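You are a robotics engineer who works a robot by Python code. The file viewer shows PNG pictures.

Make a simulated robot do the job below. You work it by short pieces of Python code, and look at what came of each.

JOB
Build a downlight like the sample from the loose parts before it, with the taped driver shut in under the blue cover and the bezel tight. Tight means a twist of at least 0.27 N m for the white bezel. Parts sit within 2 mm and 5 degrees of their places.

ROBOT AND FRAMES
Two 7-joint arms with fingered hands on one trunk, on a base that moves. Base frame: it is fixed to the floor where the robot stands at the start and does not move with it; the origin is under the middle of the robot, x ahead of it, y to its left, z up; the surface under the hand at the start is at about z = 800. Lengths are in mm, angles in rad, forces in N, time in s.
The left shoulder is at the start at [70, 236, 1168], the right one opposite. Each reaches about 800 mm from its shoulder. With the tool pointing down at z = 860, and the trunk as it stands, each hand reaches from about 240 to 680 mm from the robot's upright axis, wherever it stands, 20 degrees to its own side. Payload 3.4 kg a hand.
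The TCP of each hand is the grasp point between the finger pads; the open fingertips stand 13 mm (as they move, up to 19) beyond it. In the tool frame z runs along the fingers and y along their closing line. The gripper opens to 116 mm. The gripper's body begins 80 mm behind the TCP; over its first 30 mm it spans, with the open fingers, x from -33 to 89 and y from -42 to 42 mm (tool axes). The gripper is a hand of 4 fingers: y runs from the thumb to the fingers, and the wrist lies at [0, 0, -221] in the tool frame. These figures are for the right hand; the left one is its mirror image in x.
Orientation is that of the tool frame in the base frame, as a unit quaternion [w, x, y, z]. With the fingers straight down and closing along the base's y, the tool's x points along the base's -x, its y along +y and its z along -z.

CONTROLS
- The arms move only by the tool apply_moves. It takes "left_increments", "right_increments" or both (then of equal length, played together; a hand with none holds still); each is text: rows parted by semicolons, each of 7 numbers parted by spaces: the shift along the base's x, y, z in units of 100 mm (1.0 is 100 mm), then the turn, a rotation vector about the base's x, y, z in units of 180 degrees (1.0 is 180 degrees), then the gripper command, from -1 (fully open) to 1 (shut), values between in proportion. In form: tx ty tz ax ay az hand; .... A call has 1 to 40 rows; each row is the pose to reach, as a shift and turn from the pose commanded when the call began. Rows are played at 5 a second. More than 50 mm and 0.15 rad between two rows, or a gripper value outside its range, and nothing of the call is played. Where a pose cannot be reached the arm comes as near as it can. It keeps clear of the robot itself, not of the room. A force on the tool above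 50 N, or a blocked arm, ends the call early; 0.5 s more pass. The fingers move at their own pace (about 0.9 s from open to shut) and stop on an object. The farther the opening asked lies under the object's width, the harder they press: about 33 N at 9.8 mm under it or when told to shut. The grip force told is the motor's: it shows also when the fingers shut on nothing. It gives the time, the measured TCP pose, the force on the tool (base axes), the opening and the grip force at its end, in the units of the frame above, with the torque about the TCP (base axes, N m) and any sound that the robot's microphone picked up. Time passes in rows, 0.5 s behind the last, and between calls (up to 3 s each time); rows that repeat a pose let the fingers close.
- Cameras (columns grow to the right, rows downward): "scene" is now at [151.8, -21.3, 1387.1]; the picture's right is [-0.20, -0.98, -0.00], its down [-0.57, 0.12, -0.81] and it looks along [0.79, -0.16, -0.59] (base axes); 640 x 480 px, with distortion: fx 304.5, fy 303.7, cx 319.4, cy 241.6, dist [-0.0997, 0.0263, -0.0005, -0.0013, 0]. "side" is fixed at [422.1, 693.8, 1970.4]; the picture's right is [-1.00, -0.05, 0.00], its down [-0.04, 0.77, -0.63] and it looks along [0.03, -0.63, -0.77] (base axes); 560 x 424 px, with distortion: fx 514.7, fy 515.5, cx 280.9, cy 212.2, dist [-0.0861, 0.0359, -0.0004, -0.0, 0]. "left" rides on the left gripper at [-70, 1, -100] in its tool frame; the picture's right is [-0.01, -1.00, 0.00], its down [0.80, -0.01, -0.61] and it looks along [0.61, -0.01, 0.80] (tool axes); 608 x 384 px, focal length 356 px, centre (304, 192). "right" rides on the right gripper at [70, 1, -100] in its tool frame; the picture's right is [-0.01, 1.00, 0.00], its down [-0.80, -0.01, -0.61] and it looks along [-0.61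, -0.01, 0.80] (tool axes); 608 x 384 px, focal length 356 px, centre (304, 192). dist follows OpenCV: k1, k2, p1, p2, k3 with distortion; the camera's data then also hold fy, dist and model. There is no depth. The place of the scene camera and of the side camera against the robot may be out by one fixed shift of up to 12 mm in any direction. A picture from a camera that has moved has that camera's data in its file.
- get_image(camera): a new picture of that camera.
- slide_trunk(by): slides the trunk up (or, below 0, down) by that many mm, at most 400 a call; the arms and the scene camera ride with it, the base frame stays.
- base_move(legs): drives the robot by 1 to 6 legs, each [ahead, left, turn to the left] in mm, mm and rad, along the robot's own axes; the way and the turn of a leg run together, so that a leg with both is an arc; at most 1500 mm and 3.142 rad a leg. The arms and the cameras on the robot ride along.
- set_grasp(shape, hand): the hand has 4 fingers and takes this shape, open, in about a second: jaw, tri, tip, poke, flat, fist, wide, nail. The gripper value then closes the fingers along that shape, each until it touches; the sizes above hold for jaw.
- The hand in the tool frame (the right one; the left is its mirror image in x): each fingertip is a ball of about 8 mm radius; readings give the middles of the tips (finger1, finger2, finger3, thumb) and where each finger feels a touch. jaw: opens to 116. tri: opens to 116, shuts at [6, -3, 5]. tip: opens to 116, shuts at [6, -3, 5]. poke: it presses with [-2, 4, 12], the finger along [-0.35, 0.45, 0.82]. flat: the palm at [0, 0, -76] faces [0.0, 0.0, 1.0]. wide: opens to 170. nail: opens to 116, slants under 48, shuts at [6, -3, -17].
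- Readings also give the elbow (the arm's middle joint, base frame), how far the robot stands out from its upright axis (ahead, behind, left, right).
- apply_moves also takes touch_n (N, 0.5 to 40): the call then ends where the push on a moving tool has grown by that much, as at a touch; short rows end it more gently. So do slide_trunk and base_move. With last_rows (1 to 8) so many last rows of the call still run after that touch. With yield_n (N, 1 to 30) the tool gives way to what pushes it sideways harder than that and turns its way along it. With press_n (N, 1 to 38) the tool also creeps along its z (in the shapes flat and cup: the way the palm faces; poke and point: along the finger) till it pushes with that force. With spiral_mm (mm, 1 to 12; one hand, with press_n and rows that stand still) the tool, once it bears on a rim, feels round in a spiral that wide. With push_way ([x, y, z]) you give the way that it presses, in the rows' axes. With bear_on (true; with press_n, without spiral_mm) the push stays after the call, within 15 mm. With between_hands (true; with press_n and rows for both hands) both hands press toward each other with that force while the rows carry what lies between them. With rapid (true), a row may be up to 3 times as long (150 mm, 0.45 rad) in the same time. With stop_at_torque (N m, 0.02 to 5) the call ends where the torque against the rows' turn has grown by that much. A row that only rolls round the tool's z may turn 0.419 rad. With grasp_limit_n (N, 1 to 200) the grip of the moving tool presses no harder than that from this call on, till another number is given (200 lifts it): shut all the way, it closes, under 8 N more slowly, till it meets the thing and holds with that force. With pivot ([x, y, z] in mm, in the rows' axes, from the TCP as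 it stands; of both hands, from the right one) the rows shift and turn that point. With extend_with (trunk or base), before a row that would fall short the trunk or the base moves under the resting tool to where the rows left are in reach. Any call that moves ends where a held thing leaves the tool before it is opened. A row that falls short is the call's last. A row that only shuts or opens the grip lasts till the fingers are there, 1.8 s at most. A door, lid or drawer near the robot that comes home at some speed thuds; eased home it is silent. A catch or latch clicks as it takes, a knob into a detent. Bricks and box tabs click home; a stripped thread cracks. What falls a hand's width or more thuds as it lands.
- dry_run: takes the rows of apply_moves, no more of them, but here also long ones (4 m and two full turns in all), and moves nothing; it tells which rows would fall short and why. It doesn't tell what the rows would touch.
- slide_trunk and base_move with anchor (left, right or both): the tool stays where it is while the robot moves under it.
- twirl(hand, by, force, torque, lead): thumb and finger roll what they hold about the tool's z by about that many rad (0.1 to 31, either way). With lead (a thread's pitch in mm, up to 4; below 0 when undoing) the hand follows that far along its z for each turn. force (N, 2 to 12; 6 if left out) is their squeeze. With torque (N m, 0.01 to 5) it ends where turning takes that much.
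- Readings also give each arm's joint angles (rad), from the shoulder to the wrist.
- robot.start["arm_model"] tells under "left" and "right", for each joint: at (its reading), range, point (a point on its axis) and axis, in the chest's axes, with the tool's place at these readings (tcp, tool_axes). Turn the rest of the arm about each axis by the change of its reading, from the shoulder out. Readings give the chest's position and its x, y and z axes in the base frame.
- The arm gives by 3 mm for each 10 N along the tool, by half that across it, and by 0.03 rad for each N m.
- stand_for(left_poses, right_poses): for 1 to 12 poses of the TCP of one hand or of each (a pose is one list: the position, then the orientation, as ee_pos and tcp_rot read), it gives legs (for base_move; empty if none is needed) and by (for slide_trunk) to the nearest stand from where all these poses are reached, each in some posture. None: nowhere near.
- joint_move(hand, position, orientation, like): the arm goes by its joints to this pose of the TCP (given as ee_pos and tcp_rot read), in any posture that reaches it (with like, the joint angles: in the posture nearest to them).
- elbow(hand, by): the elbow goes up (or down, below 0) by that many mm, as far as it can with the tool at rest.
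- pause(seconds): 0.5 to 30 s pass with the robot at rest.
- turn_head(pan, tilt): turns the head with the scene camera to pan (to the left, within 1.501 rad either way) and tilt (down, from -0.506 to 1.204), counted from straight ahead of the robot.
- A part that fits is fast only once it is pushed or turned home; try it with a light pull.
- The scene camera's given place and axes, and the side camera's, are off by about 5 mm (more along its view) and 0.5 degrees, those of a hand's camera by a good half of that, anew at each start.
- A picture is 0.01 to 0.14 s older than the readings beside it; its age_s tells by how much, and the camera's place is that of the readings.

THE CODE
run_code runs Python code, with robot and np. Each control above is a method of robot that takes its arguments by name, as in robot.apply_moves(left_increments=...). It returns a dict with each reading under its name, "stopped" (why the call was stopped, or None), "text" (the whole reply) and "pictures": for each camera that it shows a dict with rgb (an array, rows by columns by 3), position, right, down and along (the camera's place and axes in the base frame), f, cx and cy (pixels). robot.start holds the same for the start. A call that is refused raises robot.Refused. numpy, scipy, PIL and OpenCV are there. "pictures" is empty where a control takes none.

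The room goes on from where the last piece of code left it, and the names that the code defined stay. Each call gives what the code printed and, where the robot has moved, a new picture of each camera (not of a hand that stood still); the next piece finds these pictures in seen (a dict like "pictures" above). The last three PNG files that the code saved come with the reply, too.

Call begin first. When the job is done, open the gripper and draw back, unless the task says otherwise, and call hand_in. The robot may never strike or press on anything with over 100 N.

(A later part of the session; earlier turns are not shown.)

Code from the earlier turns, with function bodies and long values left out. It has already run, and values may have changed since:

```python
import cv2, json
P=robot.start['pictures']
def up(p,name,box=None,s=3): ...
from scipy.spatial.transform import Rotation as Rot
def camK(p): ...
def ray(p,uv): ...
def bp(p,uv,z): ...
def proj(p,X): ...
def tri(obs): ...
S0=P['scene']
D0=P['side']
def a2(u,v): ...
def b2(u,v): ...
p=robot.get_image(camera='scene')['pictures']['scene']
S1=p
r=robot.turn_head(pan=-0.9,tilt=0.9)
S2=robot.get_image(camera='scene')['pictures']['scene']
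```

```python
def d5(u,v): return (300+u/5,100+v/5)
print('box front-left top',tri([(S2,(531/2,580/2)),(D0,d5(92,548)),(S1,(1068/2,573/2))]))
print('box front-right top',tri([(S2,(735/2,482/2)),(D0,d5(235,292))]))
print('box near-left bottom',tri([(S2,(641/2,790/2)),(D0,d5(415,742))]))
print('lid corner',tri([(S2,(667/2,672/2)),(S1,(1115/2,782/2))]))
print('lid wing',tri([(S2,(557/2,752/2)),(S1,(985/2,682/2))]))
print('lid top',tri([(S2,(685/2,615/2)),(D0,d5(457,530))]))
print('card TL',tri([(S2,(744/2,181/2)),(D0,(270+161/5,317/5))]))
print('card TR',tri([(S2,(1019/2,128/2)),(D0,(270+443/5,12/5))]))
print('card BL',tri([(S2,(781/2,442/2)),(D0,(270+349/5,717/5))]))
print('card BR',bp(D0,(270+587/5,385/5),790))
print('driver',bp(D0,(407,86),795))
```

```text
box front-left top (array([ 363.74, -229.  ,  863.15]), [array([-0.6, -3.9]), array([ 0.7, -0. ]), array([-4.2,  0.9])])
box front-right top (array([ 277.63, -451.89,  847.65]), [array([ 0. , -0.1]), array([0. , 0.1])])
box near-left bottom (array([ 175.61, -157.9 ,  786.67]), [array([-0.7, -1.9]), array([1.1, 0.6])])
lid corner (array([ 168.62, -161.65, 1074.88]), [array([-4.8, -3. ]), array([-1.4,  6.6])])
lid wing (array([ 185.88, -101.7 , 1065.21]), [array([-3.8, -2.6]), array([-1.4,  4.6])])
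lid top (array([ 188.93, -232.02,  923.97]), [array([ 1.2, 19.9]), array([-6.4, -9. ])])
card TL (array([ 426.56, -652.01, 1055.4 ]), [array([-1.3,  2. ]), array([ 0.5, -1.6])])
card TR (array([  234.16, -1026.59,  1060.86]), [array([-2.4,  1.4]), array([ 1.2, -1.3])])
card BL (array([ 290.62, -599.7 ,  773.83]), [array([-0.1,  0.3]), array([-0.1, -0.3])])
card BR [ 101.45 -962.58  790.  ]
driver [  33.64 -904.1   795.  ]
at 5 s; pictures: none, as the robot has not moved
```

```python
ST={'r':r}
GR={'left':-1.0,'right':-1.0}
def upd(r):
    if 'left_ee_pos' in r or 'right_ee_pos' in r:
        ST['r']={**ST['r'],**{k:v for k,v in r.items() if k!='pictures'}}
    return r
def q2R(q): return Rot.from_quat([q[1],q[2],q[3],q[0]]).as_matrix()
def R2q(R):
    q=Rot.from_matrix(R).as_quat(); return [float(q[3]),float(q[0]),float(q[1]),float(q[2])]
def pose(h):
    r=ST['r']; return np.array(r[h+'_ee_pos'],float),q2R(r[h+'_tcp_rot'])
RD=np.diag([-1.,1,-1])
def Rz(a): return Rot.from_rotvec([0,0,a]).as_matrix()
def Ry(a): return Rot.from_rotvec([0,a,0]).as_matrix()
def Rx(a): return Rot.from_rotvec([a,0,0]).as_matrix()
def down(yaw_deg,tilt_deg=0,roll_deg=0):
    # tilt about the tool's y
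    return Rz(np.radians(yaw_deg))@RD@Ry(np.radians(tilt_deg))@Rx(np.radians(roll_deg))
def w2g(w): return float(np.clip(1-2*w/116,-1,1))
def fmt(rows): return '; '.join(' '.join('%.5f'%x for x in r) for r in rows)
def mkrows(d,rv,g,step=30,rstep=0.12,hold=0,n=None):
    d=np.array(d,float);rv=np.array(rv,float)
    if n is None: n=int(max(1,np.ceil(np.linalg.norm(d)/step),np.ceil(np.linalg.norm(rv)/rstep)))
    rows=[list(d*i/n/100)+list(rv*i/n/np.pi)+[g] for i in range(1,n+1)]
    return rows+[rows[-1]]*hold
def brief(h,r=None):
    r=r or ST['r']
    p,R=pose(h)
    yaw=np.degrees(np.arctan2(-R[0,1],R[1,1]))
    print(h,'pos',p,'yaw %.1f'%yaw,'z',np.round(R[:,2],3).tolist(),'F',r[h+'_wrist_force'],'T',r[h+'_wrist_torque'],'w',r[h+'_gripper_width'],'gf',r[h+'_grasp_force'],'elb',r[h+'_elbow'],'q',r[h+'_joint angles'],'stop',r.get('stopped'))
def extra(r):
    std=('clock','left_','right_','trunk travel','robot x','stands out','chest ','head pan')
    for l in r['text'].split('\n'):
        if not l.startswith(std) or 'touch' in l or 'mean' in l: print('  >',l)
def rel(h,d=(0,0,0),rv=(0,0,0),g=None,step=30,rstep=0.12,hold=0,n=None,quiet=False,**kw):
    if g is not None: GR[h]=g
    rows=mkrows(d,rv,GR[h],step,rstep,hold,n)
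    assert len(rows)<=40,len(rows)
    r=upd(robot.apply_moves(**{h+'_increments':fmt(rows)},**kw))
    if not quiet: brief(h,r)
    if not quiet or r['stopped']: extra(r)
    return r
def delta(h,p,R):
    p0,R0=pose(h)
    d=np.array(p,float)-p0 if p is not None else np.zeros(3)
    rv=Rot.from_matrix(R@R0.T).as_rotvec() if R is not None else np.zeros(3)
    return d,rv
def goto(h,p=None,R=None,**kw):
    d,rv=delta(h,p,R)
    return rel(h,d,rv,**kw)
def dry(h,p=None,R=None,step=40,rstep=0.14):
    d,rv=delta(h,p,R)
    r=robot.dry_run(**{h+'_increments':fmt(mkrows(d,rv,GR[h],step,rstep))})
    print(r['text']);return r
def img(c):
    p=robot.get_image(camera=c)['pictures'][c]
    if c in('left','right'): p['tcp']=pose(c)
    return p
a_=np.radians(-22.4); NN=np.array([np.cos(a_),np.sin(a_)]);TT=np.array([-np.sin(a_),np.cos(a_)])
def nt(X): return np.array([X[:2]@NN,X[:2]@TT])
def xy(n,t): return n*NN+t*TT
dry('left',[560,60,1000],down(0,0))
dry('left',[540,-60,960],down(0,30))
dry('left',[540,-60,960],down(0,-30))
```

```text
every row is in reach
left fingertips at the last pose, as now bent (base frame): [[578.0, 126.0, 994.0], [540.0, 126.0, 994.0], [539.0, -6.0, 995.0], [577.0, -6.0, 995.0]]
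left hand would fall short: row 3, 4, 5 (row 3: the arm is stretched; short by 39.0 mm and 0.105 rad; no clear posture reaches the last pose from here; it does with the base 200.0 mm ahead and 0.0 to the left; with extend_with the robot looks for a place from which the rows are in reach)
left fingertips at the last pose, as now bent (base frame): [[552.0, 6.0, 946.0], [520.0, 6.0, 965.0], [519.0, -126.0, 965.0], [552.0, -126.0, 946.0]]
every row is in reach
left fingertips at the last pose, as now bent (base frame): [[558.0, 6.0, 965.0], [525.0, 6.0, 946.0], [524.0, -126.0, 946.0], [557.0, -126.0, 965.0]]
at 5 s; pictures: scene, side
```

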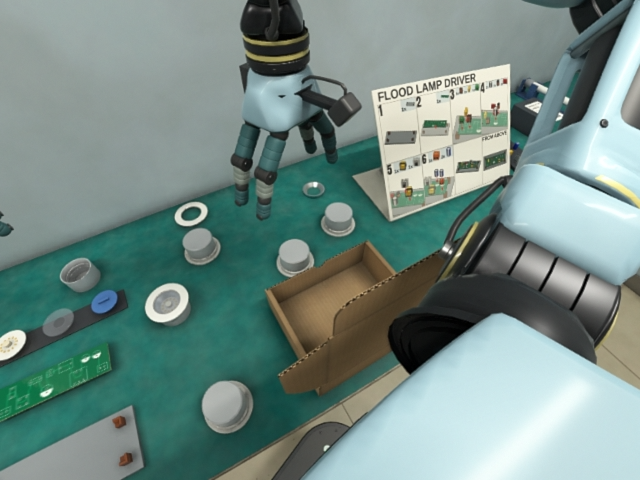

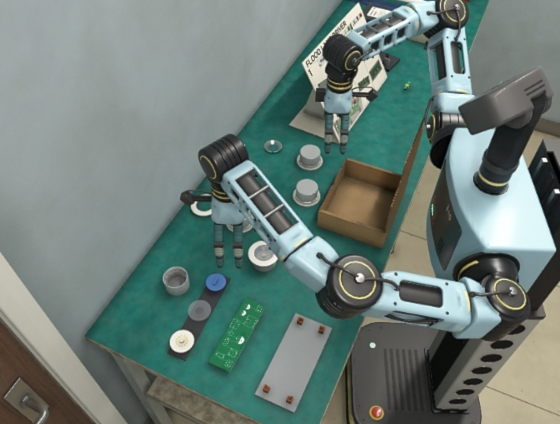

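```python
dry('left',[440,130,1060],down(25,25))
r=goto('left',[440,130,1060],down(25,25))
L1=img('left'); up(L1,'a.png',None,2)
```

```text
every row is in reach
left fingertips at the last pose, as now bent (base frame): [[424.0, 197.0, 1047.0], [393.0, 182.0, 1063.0], [449.0, 62.0, 1063.0], [480.0, 77.0, 1047.0]]
left pos [ 440.9  128.6 1060.1] yaw 24.7 z [-0.381, -0.177, -0.907] F [-0.4, 0.0, -0.5] T [-0.02, -0.01, 0.01] w 115.8 gf 0.1 elb [303.5, 376.0, 1210.1] q [1.738, 0.639, -1.517, 1.477, -1.021, 1.838, -0.194] stop None
  > left joints allow a turn about the tool's z of: [2.793, -3.665]
at 8 s; pictures: scene, left, side, a.png
```

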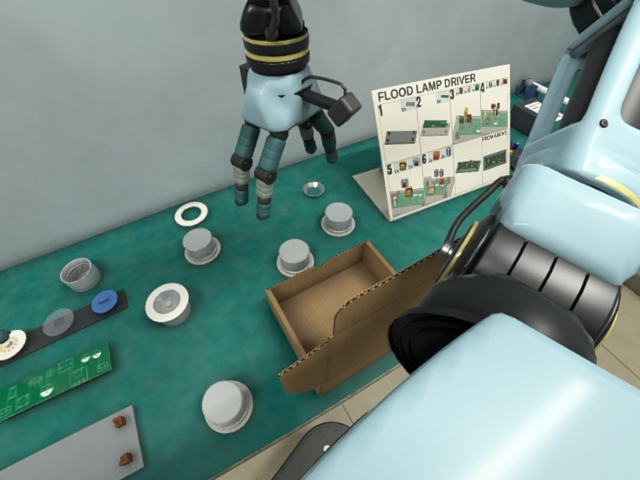

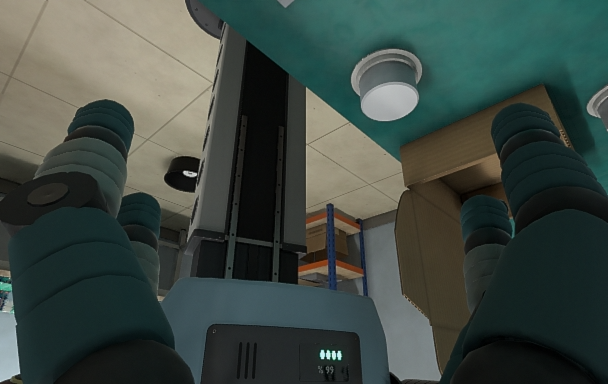

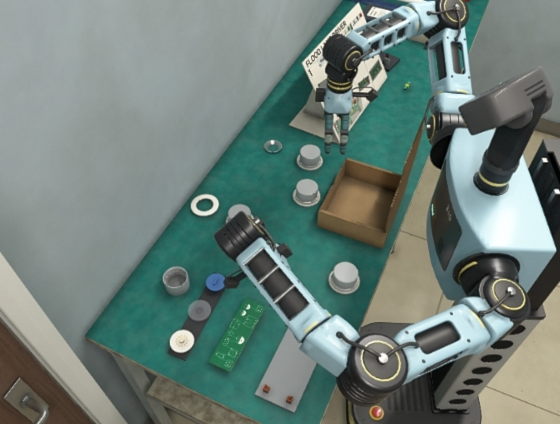

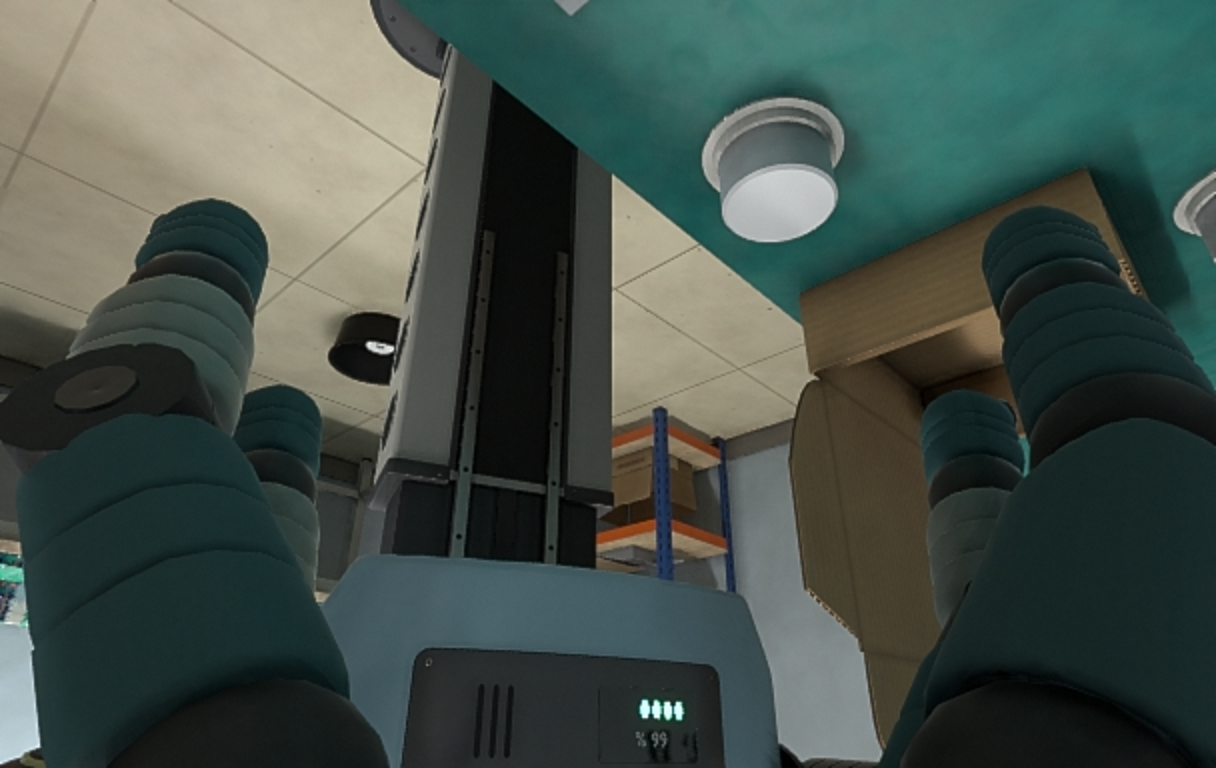

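```python
def bpx(p,uv,x):
    c,v=ray(p,uv);v=v[0];return c+v*(x-c[0])/v[0]
for x in(100,130,160): print(x,bpx(L1,(530/2,562/2),x),bpx(L1,(360/2,557/2),x),bpx(L1,(740/2,595/2),x))
print('wing',tri([(S2,(557/2,752/2)),(S1,(985/2,682/2)),(L1,(805/2,590/2))]))
print('corner',tri([(S2,(667/2,672/2)),(S1,(1115/2,782/2)),(L1,(860/2,648/2))]))
print('corner',tri([(S2,(667/2,672/2)),(L1,(860/2,648/2))]),tri([(S2,(557/2,752/2)),(L1,(805/2,590/2))]))
print(S1['position'],S2['position'])
r=goto('left',[470,-60,960],down(-35,-32))
L2=img('left'); up(L2,'a.png',None,2.5)
```

```text
100 [ 100.     24.36 1007.91] [ 100.    128.5  1016.19] [ 100.   -136.65 1014.46]
130 [ 130.     34.71 1015.69] [ 130.    131.68 1023.4 ] [ 130.   -115.21 1021.79]
160 [ 160.     45.06 1023.47] [ 160.    134.85 1030.61] [ 160.    -93.76 1029.12]
wing (array([ 195.77, -111.88, 1032.22]), [array([-0.3, -8.1]), array([-6.3,  1.7]), array([-2.1,  1. ])])
corner (array([ 172.96, -170.85, 1057.7 ]), [array([-3.2, -5.9]), array([-4.6,  4.5]), array([-1.2,  0.3])])
corner (array([ 169.41, -171.5 , 1055.73]), [array([-0.2, -3.7]), array([-3., -1.])]) (array([ 193.81, -110.29, 1029.88]), [array([ 0.3, -5.1]), array([-4.4, -0.9])])
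[ 107.4   28.1 1339.3] [ 106.4  -68.1 1361.3]
left pos [467.3 -56.8 960.3] yaw -34.9 z [0.431, -0.303, -0.85] F [0.1, 0.1, -0.8] T [-0.01, 0.02, 0.02] w 115.8 gf 0.0 elb [333.9, 309.7, 1185.3] q [1.662, 0.38, -1.709, 1.936, -2.018, 1.14, -0.492] stop None
  > left joints allow a turn about the tool's z of: [2.618, -4.189]
at 12 s; pictures: scene, left, side, a.png
```

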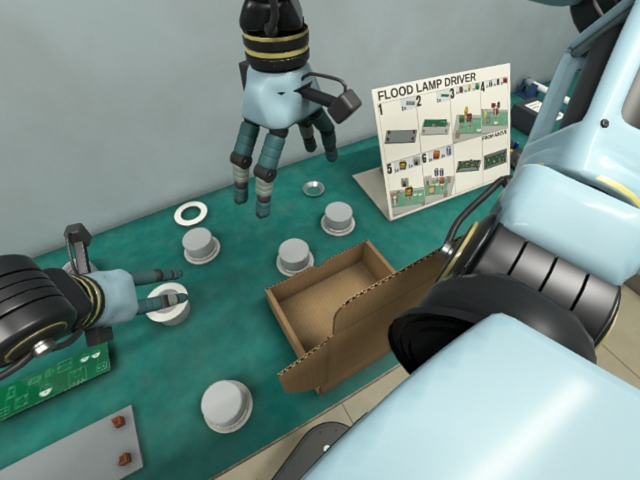

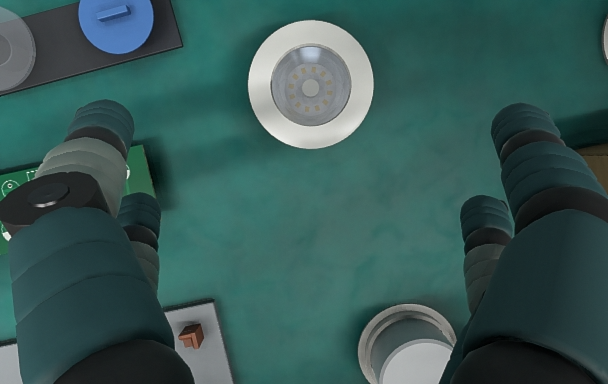

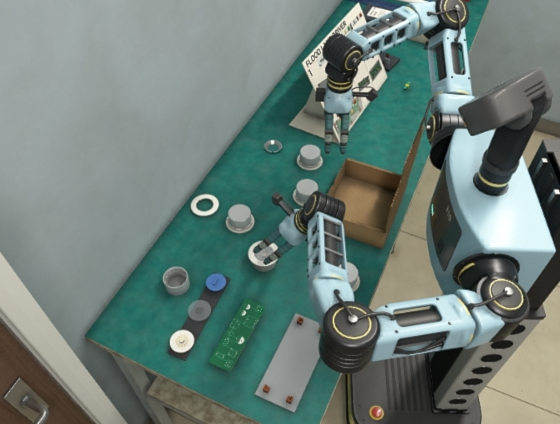

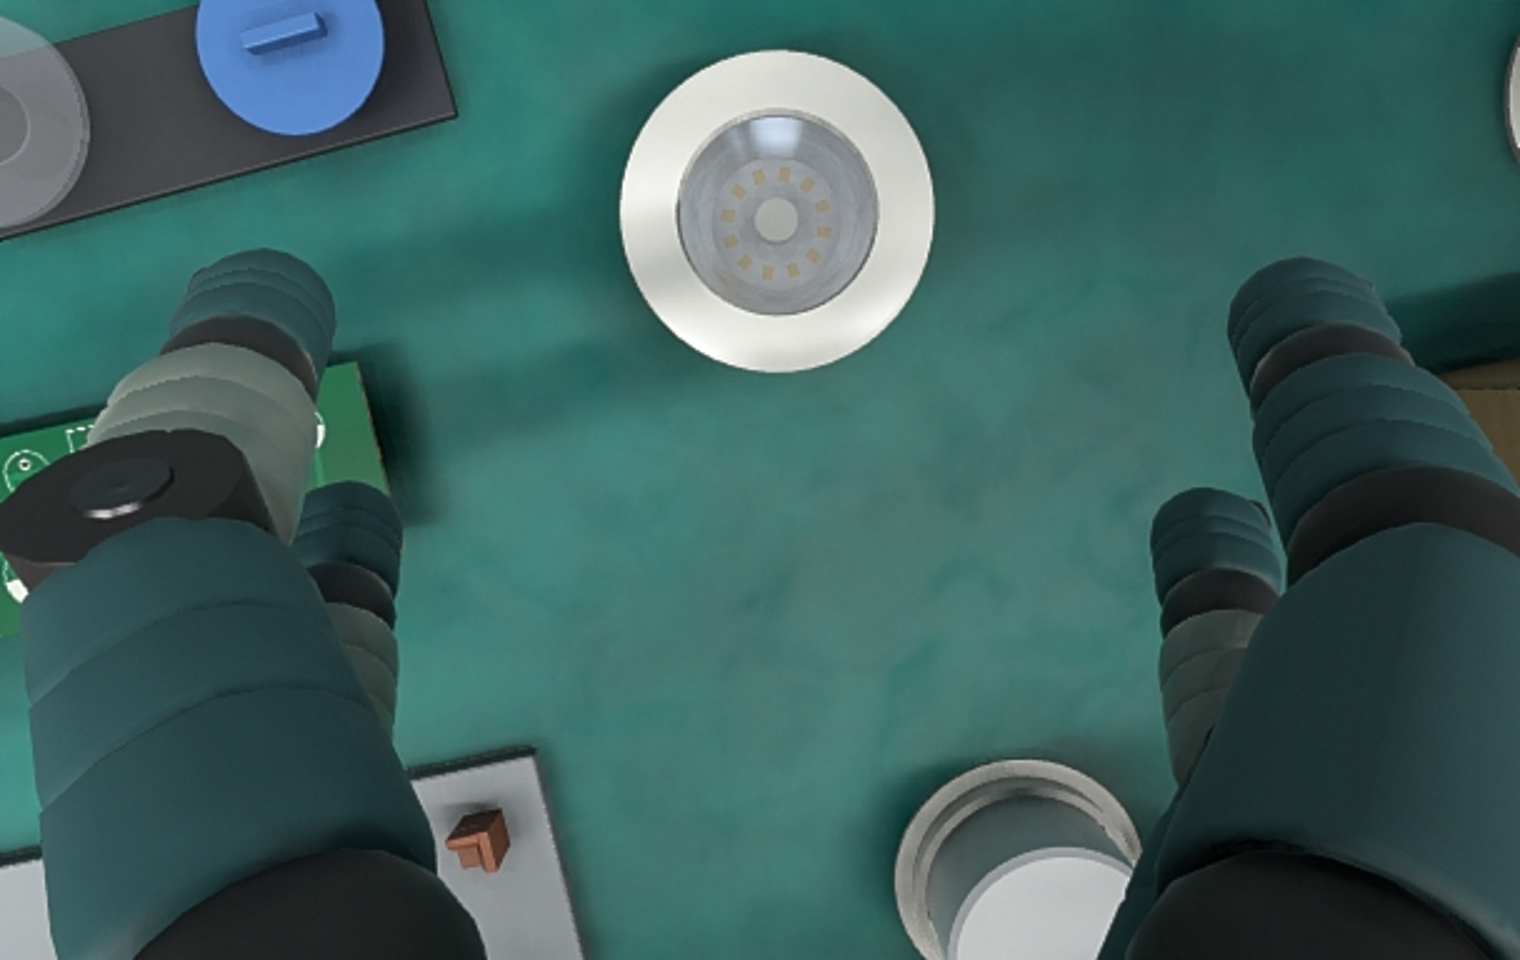

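```python
print('bin',bp(L1,(182,160),0),'shelf',bp(L1,(330,205),0),bp(L1,(361,219),0))
r=goto('left',[430,150,1200],down(-35,-20))
dry('right',[360,-283,1260],None)
r=goto('right',[360,-283,1260],None)
r=upd(robot.turn_head(pan=-1.5,tilt=0.5))
S3=img('scene')
r=upd(robot.turn_head(pan=1.5,tilt=0.6))
S4=img('scene')
up(S3,'a.png',None,2);up(S4,'b.png',None,2)
```

```text
bin [-1326.64    73.63     0.  ] shelf [-1480.31  -983.79     0.  ] [-1596.34 -1325.54     0.  ]
left pos [ 429.8  149.  1200.9] yaw -35.1 z [0.282, -0.199, -0.939] F [-0.1, -0.2, 0.0] T [-0.01, 0.01, -0.02] w 115.8 gf 0.1 elb [236.0, 429.5, 1268.1] q [2.063, 0.888, -1.344, 1.901, -1.222, 1.707, -1.066] stop None
  > left joints allow a turn about the tool's z of: [1.92, -4.189]
every row is in reach
right fingertips at the last pose, as now bent (base frame): [[340.0, -216.0, 1255.0], [378.0, -216.0, 1255.0], [378.0, -348.0, 1255.0], [340.0, -348.0, 1255.0]]
right pos [ 360.9 -282.7 1258.5] yaw -0.0 z [0.0, 0.0, -1.0] F [-0.5, 0.7, -0.4] T [0.01, 0.02, 0.01] w 115.9 gf 0.0 elb [99.7, -410.1, 1380.9] q [-0.026, 2.403, 0.574, 1.681, -0.642, 1.833, 2.084] stop None
  > right joints allow a turn about the tool's z of: [1.047, -5.236]
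at 22 s; pictures: scene, right, left, side, a.png, b.png
```

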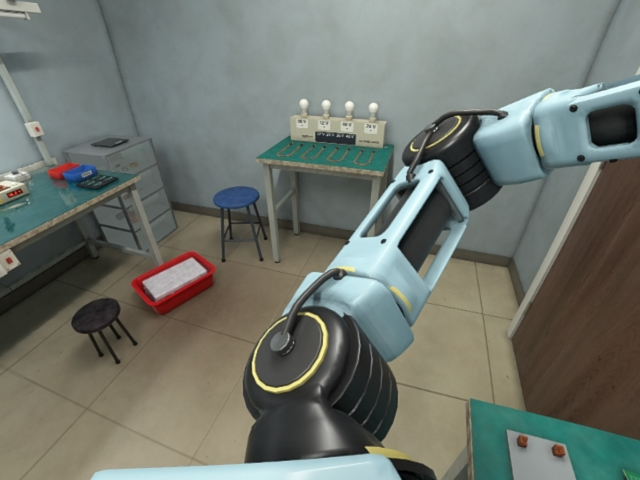

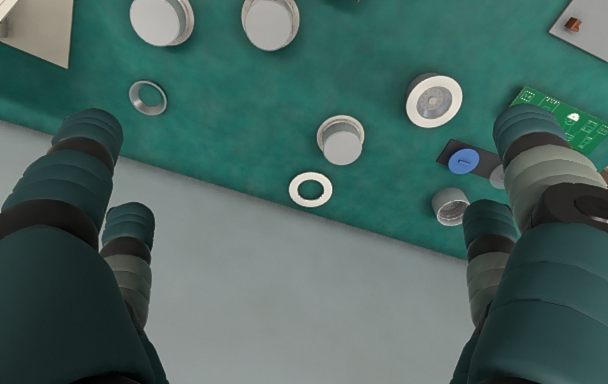

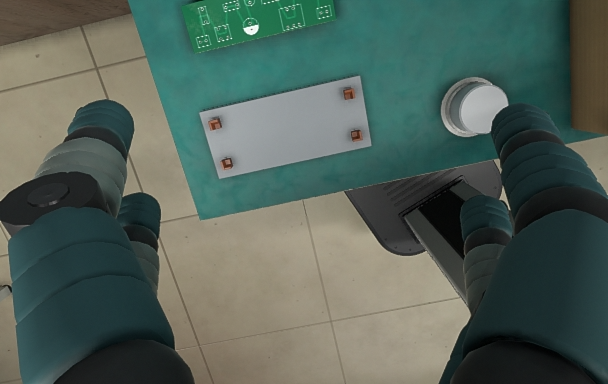

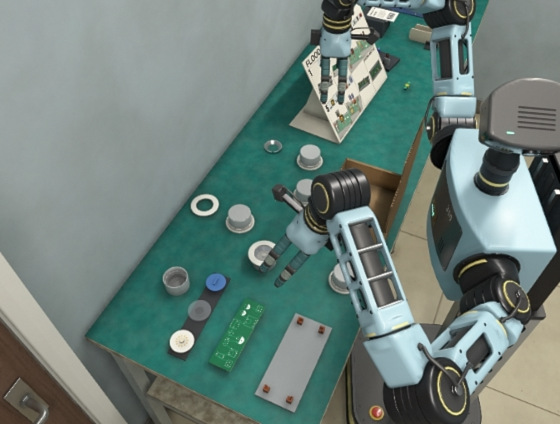

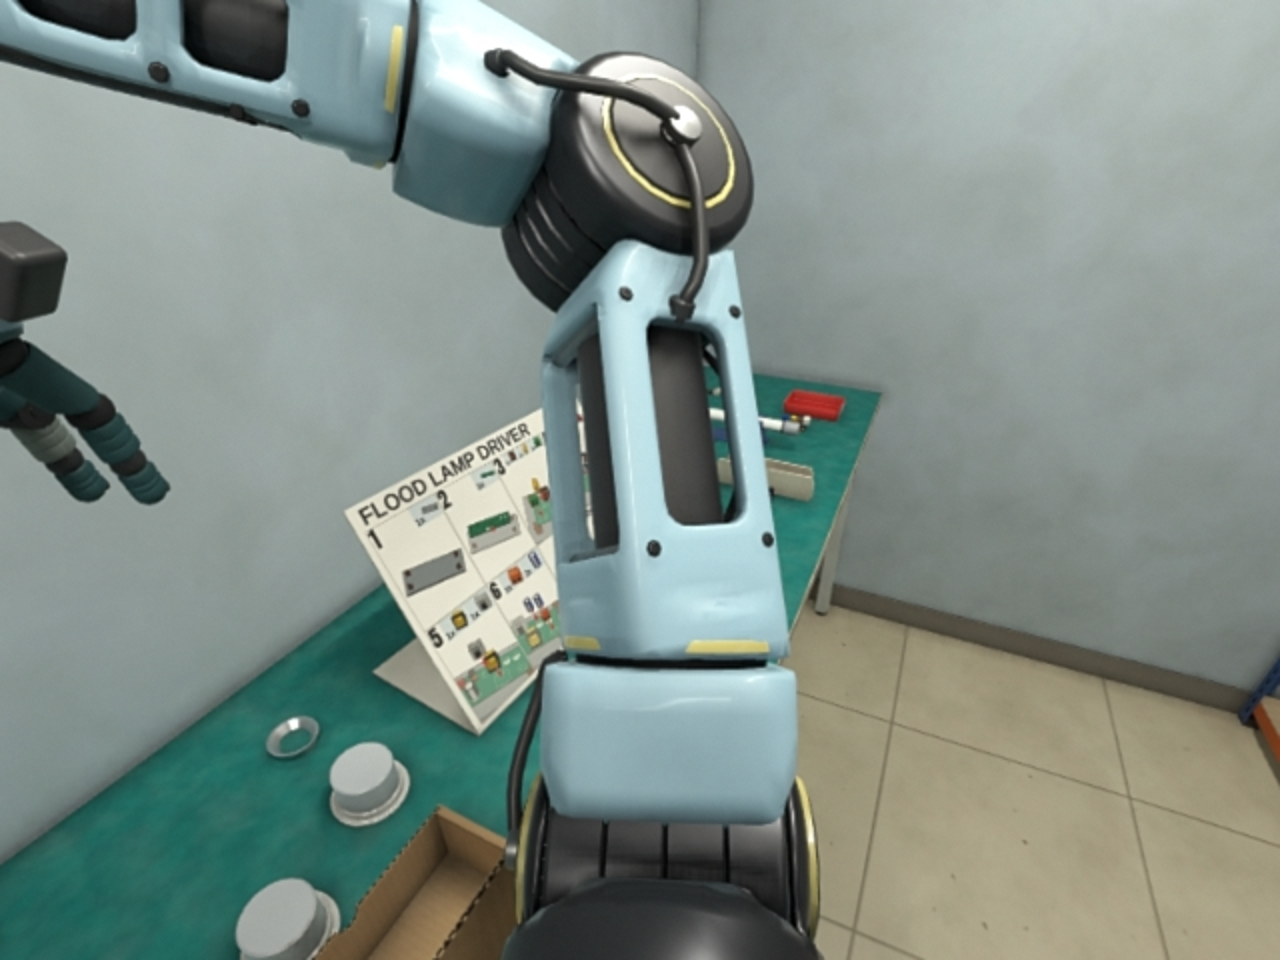

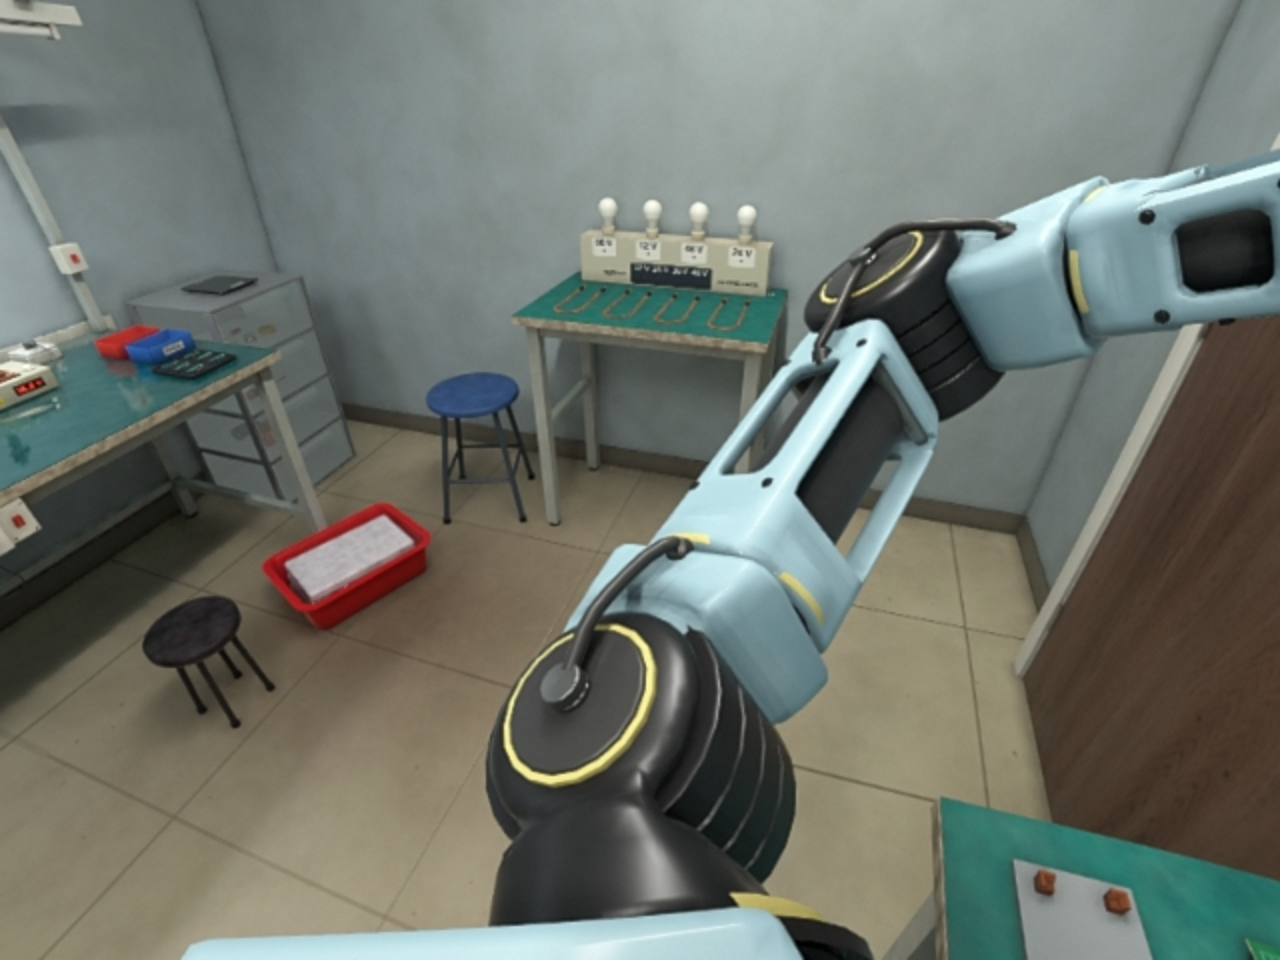

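```python
def basepose():
    b=ST['r']['robot x, y, heading']; return np.array(b[:2]),b[2]
def binfo():
    p,h=basepose(); print('base xy',p,'nt',nt(p),'rel heading %.1f'%np.degrees(h-a_),'chest',ST['r']['chest position'],'out',ST['r']['stands out'])
def drive_to(n,t,relh=None,**kw):
    p,h=basepose()
    d=xy(n,t)-p
    loc=Rz(-h)[:2,:2]@d
    legs=[]
    if np.linalg.norm(d)>3: legs.append([float(loc[0]),float(loc[1]),0.])
    if relh is not None: legs.append([0.,0.,float(a_+np.radians(relh)-h)])
    r=upd(robot.base_move(legs=legs,**kw)); binfo(); print('stopped',r['stopped']); extra(r); return r
def turn_to(relh):
    p,h=basepose()
    r=upd(robot.base_move(legs=[[0.,0.,float(a_+np.radians(relh)-h)]])); binfo(); print('stopped',r['stopped']); extra(r); return r
r=drive_to(-550,0,0)
r=upd(robot.turn_head(pan=-0.35,tilt=0.65))
S5=img('scene');up(S5,'a.png',None,2.5)
```

```text
base xy [-502.4  210.5] nt [-544.71    3.17] rel heading -0.2 chest [-497.5, 213.6, 1168.2] out [497.0, 263.0, 500.0, 485.0]
stopped None
at 28 s; pictures: scene, right, left, side, a.png
```

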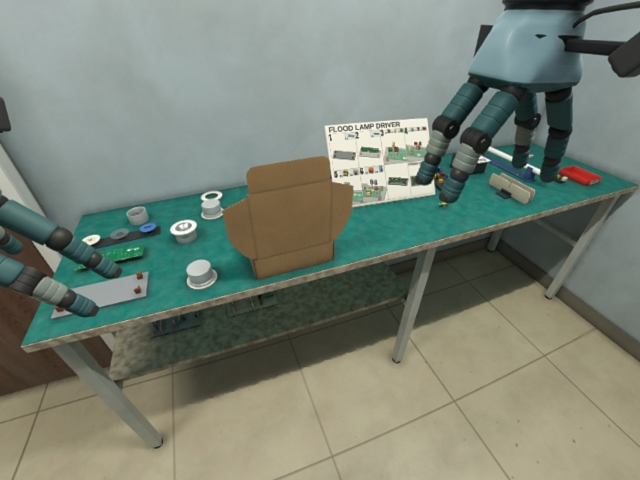

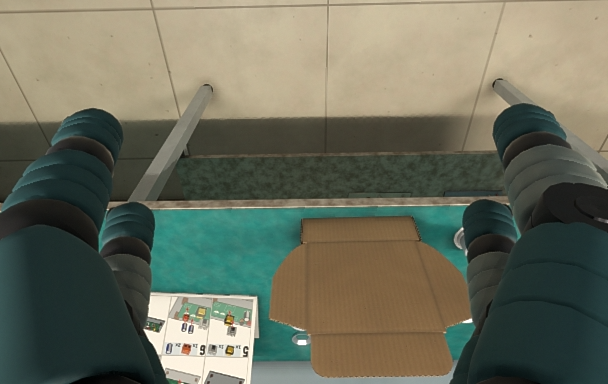

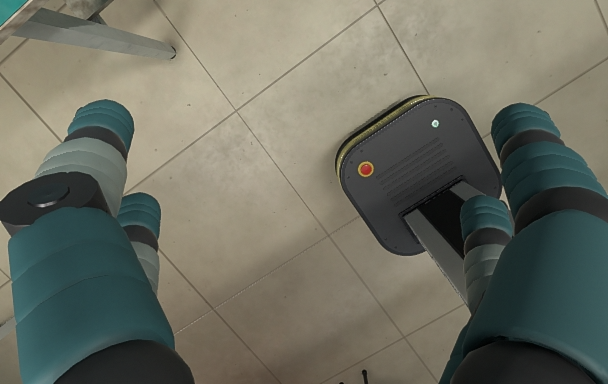

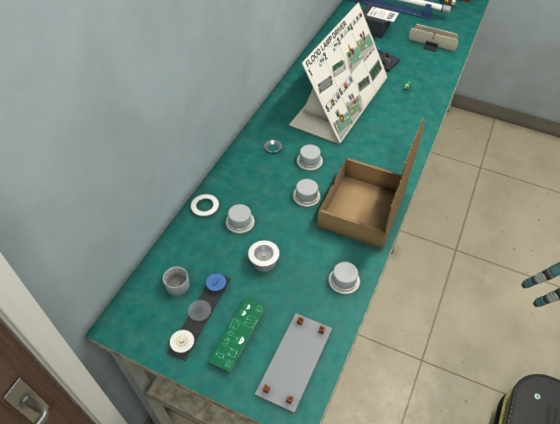

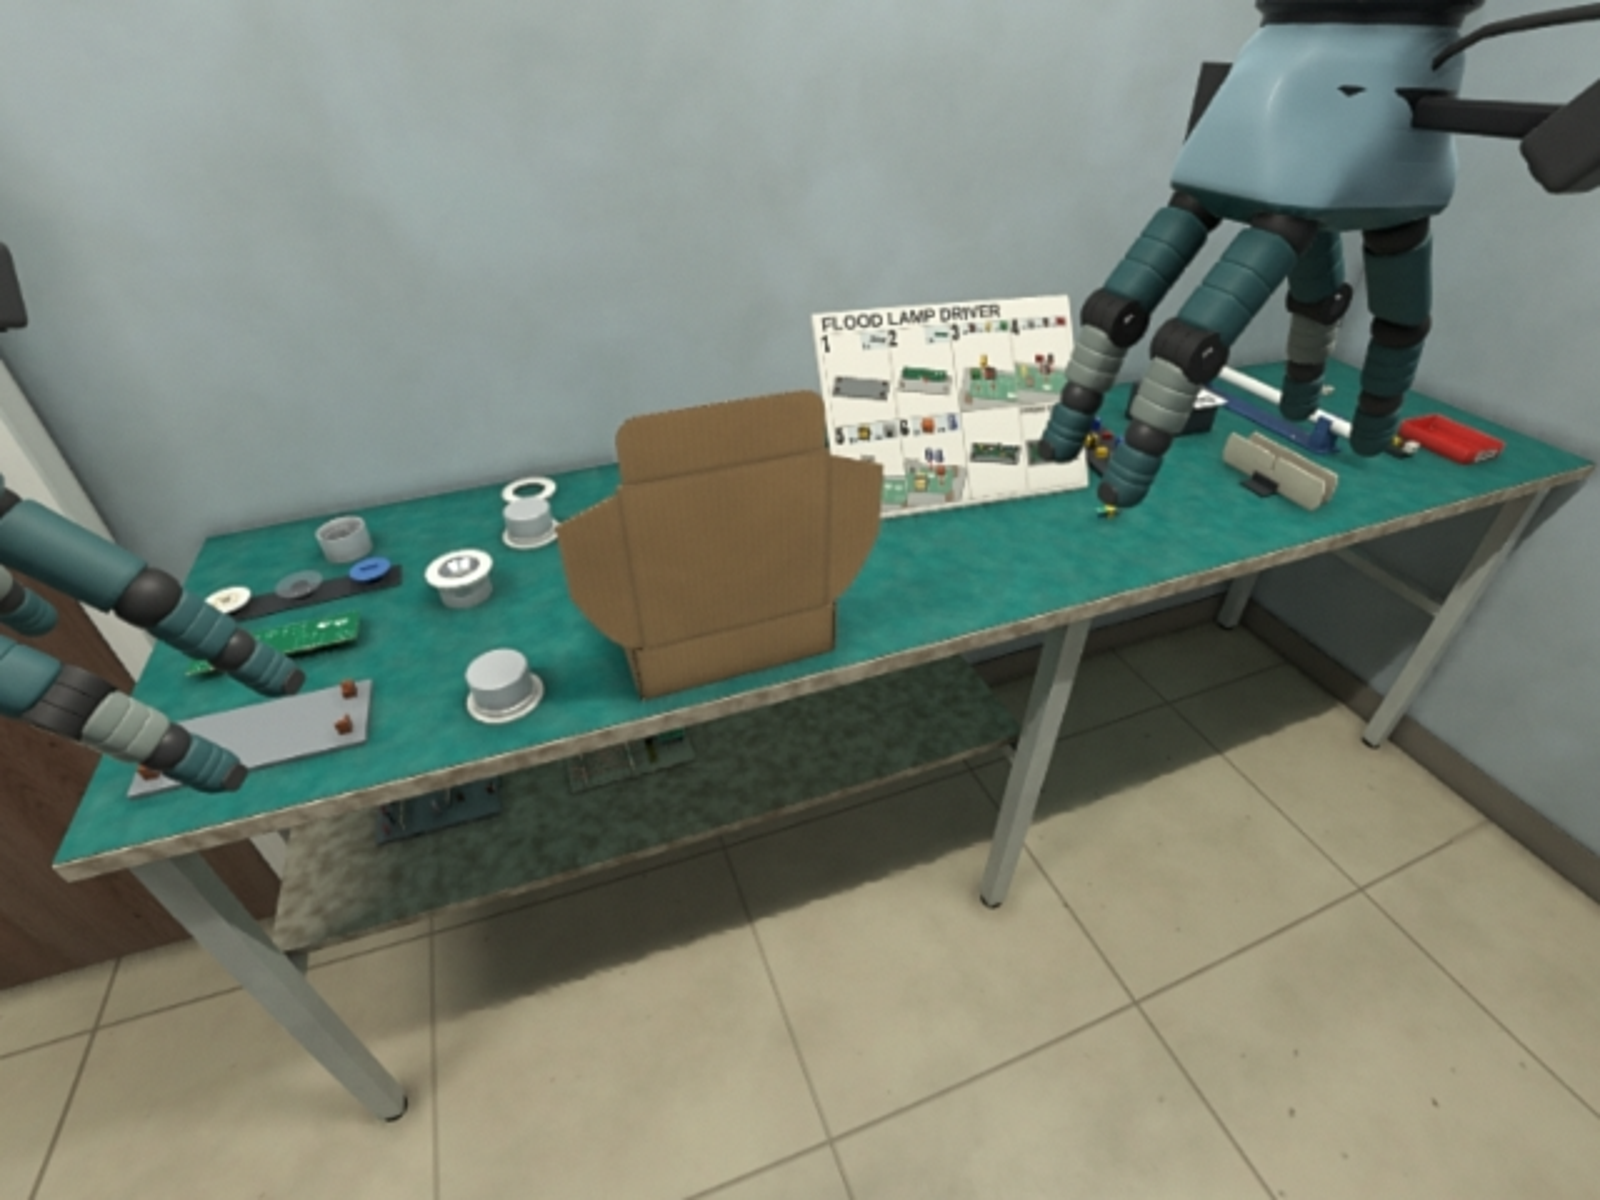

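```python
R5=img('right');L5=img('left');D5=img('side')
def ntz(X): return np.r_[nt(X),X[2]]
print('leg1',ntz(bp(S5,(395/2.5,1112/2.5),0)),ntz(bp(R5,(498,83),0)),ntz(bp(L5,(172,53),0)))
print('leg2',ntz(bp(S5,(991/2.5,902/2.5),0)),ntz(bp(R5,(208,88),0)))
X,e=tri([(S5,(277/2.5,946/2.5)),(D5,(147,392))]);print('shelf corner',ntz(X),e)
X,e=tri([(S5,(1019/2.5,735/2.5)),(R5,(187,157))]);print('shelf corner R',ntz(X),e)
X,e=tri([(S5,(630/2.5,420/2.5)),(R5,(445,375))]);print('lid top L',ntz(X),e)
X,e=tri([(S5,(812/2.5,391/2.5)),(R5,(318,376)),(D5,(423,119))]);print('lid top R',ntz(X),e)
X,e=tri([(S5,(881/2.5,464/2.5)),(R5,(271,320))]);print('lid wing R',ntz(X),e)
X,e=tri([(S5,(556/2.5,524/2.5)),(R5,(472,318))]);print('lid wing L',ntz(X),e)
X,e=tri([(S5,(1107/2.5,512/2.5)),(D5,(407,86))]);print('driver',ntz(X),e)
bp0,h0=basepose()
for uv in [(336,165),(345,140),(380,113),(418,96),(445,97),(470,112),(500,175),(400,255),(375,240),(345,190)]:
    X=bp(L5,uv,170); print(uv,Rz(-h0)[:2,:2]@(X[:2]-bp0))
up(L5,'a.png',(300,60,540,280),4)
up(D5,'b.png',(330,0,500,130),7)
```

```text
leg1 [234.76 446.64   0.  ] [256.57 472.88   0.  ] [247.96 449.27   0.  ]
leg2 [ 243.14 -680.37    0.  ] [ 259.69 -658.31    0.  ]
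shelf corner [632.06 519.8  252.19] [array([ 13.7, -40.8]), array([29.7, 45.4])]
shelf corner R [ 204.24 -582.94  582.24] [array([-2.5, -2.7]), array([-2.2, -4.8])]
lid top L [ 209.81 -102.51 1131.42] [array([-0.7, -2.7]), array([-1.3, -4.9])]
lid top R [ 231.16 -267.51 1120.76] [array([-3.1, -0.4]), array([-2.1, -4.9]), array([ 0.9, -2.3])]
lid wing R [ 198.52 -331.91 1055.98] [array([-0.9, -2.5]), array([-0.7, -4.6])]
lid wing L [ 231.65  -25.79 1034.56] [array([-1. , -2.6]), array([-1.3, -4.2])]
driver [ 375.03 -820.48  799.97] [array([-0.4,  0.5]), array([ 0.2, -0.7])]
(336, 165) [177.25 192.77]
(345, 140) [229.71 123.56]
(380, 113) [238.35 -13.74]
(418, 96) [ 215.14 -138.15]
(445, 97) [ 164.31 -206.02]
(470, 112) [  78.39 -249.28]
(500, 175) [-163.76 -237.48]
(400, 255) [-228.54  185.45]
(375, 240) [-127.36  228.23]
(345, 190) [ 87.84 215.15]
at 28 s; pictures: a.png, b.png
```

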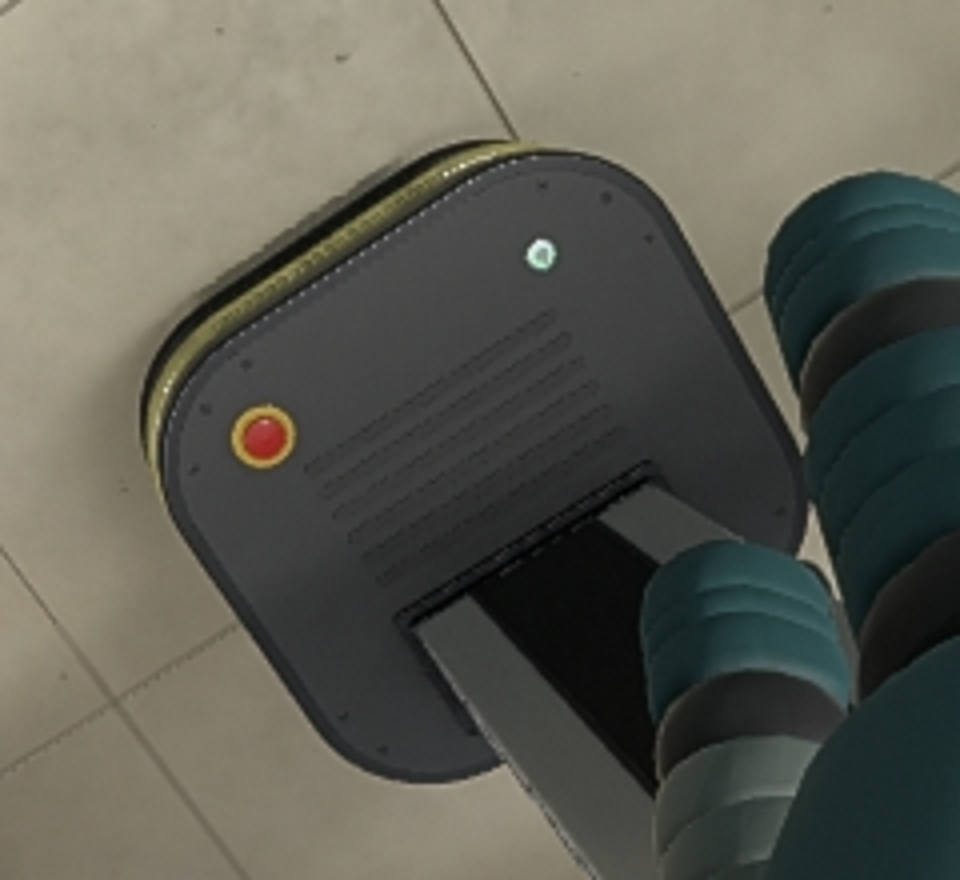

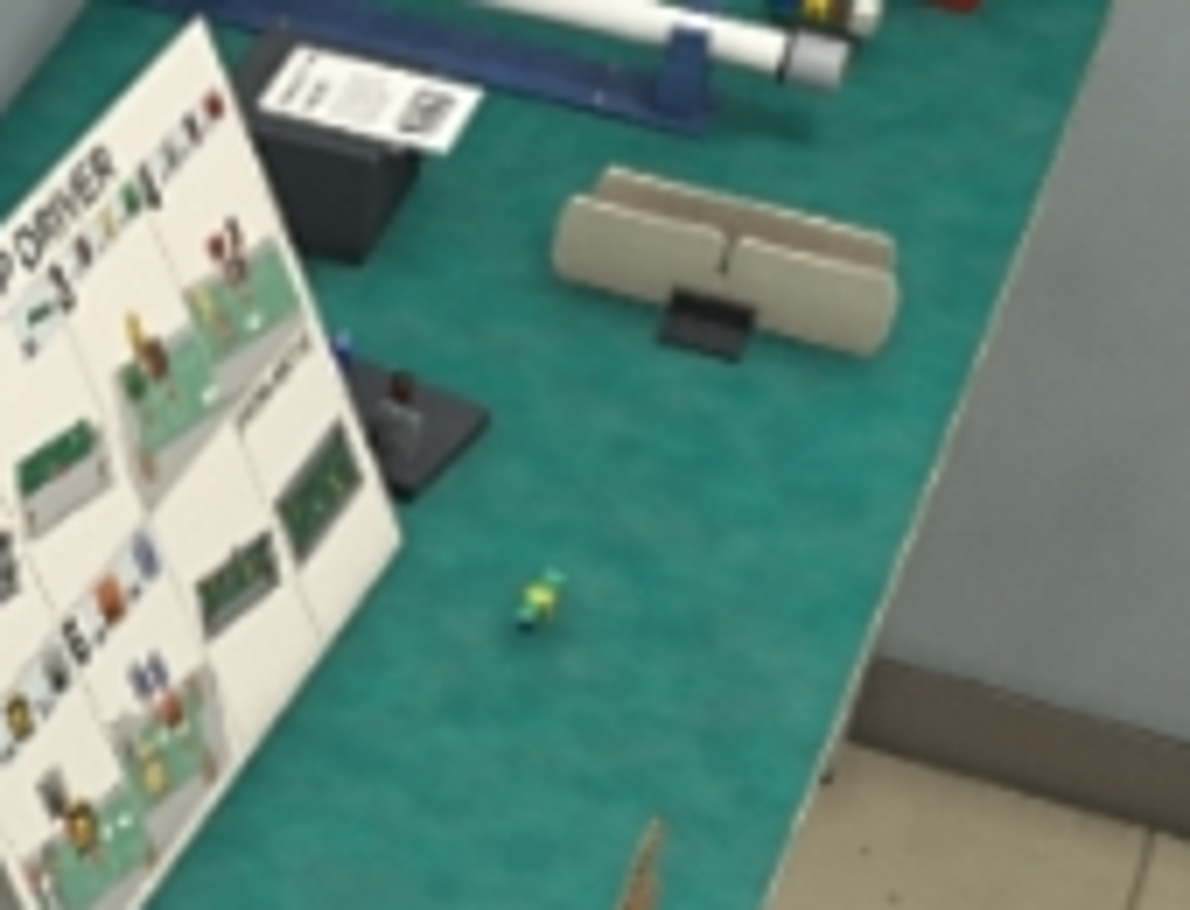

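```python
def bpt(p,uv,t):
    c,v=ray(p,uv);v=v[0];s=(t-c[:2]@TT)/(v[:2]@TT);return c+v*s
for t in(440,460,475):print(ntz(bpt(S5,(277/2.5,946/2.5),t)),ntz(bpt(D5,(147,392),t)))
for t in(-660,-680,-700):print(ntz(bpt(S5,(1019/2.5,735/2.5),t)),ntz(bpt(R5,(187,157),t)))
```

```text
[275.92 440.   469.78] [797.6  440.   267.08]
[304.73 460.   430.7 ] [760.52 460.   361.1 ]
[326.34 475.   401.38] [732.71 475.   431.63]
[ 269.93 -660.    472.54] [ 342.64 -660.    378.44]
[ 291.07 -680.    443.68] [ 373.88 -680.    327.23]
[ 312.22 -700.    414.83] [ 405.11 -700.    276.03]
at 28 s; pictures: none, as the robot has not moved
```

```python
r=drive_to(-300,170,-20)
r=drive_to(70,170)
r=upd(robot.turn_head(pan=0.35,tilt=0.8))
brief('left')
```

```text
base xy [-210.8  274.2] nt [-299.38  173.18] rel heading -20.2 chest [-212.3, 271.4, 1166.8] out [497.0, 263.0, 500.0, 486.0]
stopped None
base xy [128.5 131.5] nt [ 68.69 170.55] rel heading -20.3 chest [127.4, 128.6, 1169.0] out [498.0, 263.0, 500.0, 486.0]
stopped None
left pos [ 541.5  -52.  1200.4] yaw -77.8 z [0.074, -0.338, -0.938] F [-0.2, -0.1, -0.1] T [-0.01, 0.0, 0.02] w 115.8 gf 0.1 elb [589.7, 283.3, 1263.0] q [2.063, 0.888, -1.344, 1.902, -1.222, 1.707, -1.066] stop None
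at 36 s; pictures: scene, right, left, side
```

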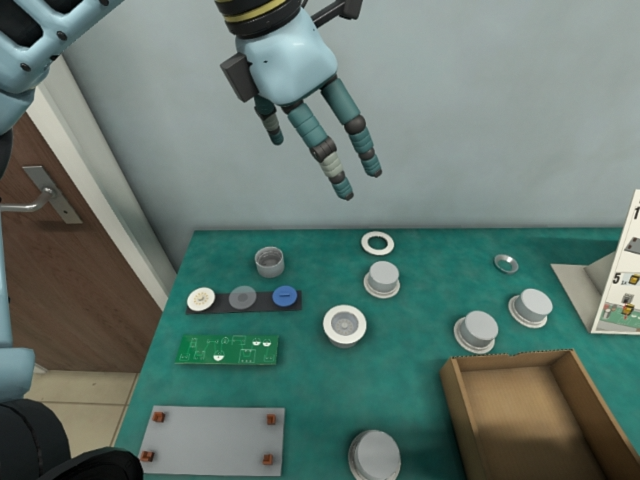

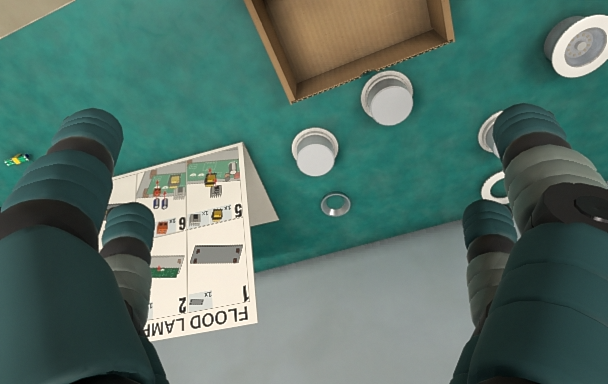

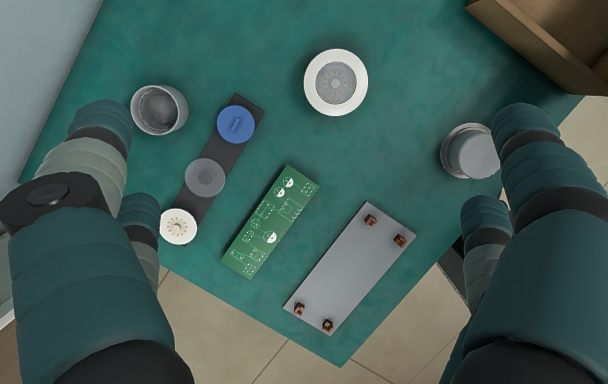

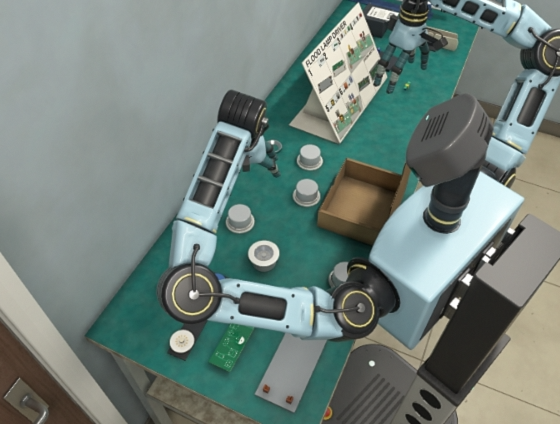

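```python
CAMP={'left':np.array([-70,1,-100.]),'right':np.array([70,1,-100.])}
CAMA={'left':np.array([0.61,-0.01,0.8]),'right':np.array([-0.61,-0.01,0.8])}
def lookpose(h,X,dist,R):
    a=R@CAMA[h];a/=np.linalg.norm(a)
    return np.array(X,float)-a*dist-R@CAMP[h]
VIEWS=[]
def look(h,X,dist,R,zmin=880,quiet=False):
    p=lookpose(h,X,dist,R)
    assert p[2]>=zmin,p
    d,rv=delta(h,p,R)
    t=robot.dry_run(**{h+'_increments':fmt(mkrows(d,rv,GR[h],30,0.12))})['text']
    if 'every row is in reach' not in t:
        print(t);return None
    goto(h,p,R,hold=2,quiet=quiet)
    upd(robot.pause(seconds=0.5))
    im=img(h);VIEWS.append(im);return im
H=np.array([737,-11,830.])
goto('left',[640,20,1080],down(-40,-30))
v1=look('left',H,190,down(-30,-37))
up(v1,'a.png',(154,42,454,342),4)
```

```text
left pos [ 641.7   20.3 1079.6] yaw -40.0 z [0.382, -0.322, -0.866] F [0.5, -0.1, 0.1] T [0.02, 0.02, 0.01] w 115.8 gf 0.1 elb [576.8, 390.8, 1197.8] q [1.868, 1.34, -1.494, 2.293, -1.717, 1.513, -0.572] stop None
  > left joints allow a turn about the tool's z of: [2.443, -3.491]
left pos [741.8 -12.1 899.3] yaw -30.0 z [0.523, -0.303, -0.797] F [-0.2, 1.0, -0.4] T [0.01, 0.0, 0.03] w 115.8 gf 0.1 elb [594.2, 350.7, 1154.9] q [1.545, 1.194, -1.827, 2.0, -2.346, 1.052, -0.274] stop None
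  > left_mean force: [0.53, -0.09, -0.51]
  > right_mean force: [0.09, 0.29, 0.37]
  > left joints allow a turn about the tool's z of: [2.967, -3.491]
at 41 s; pictures: scene, left, side, a.png
```

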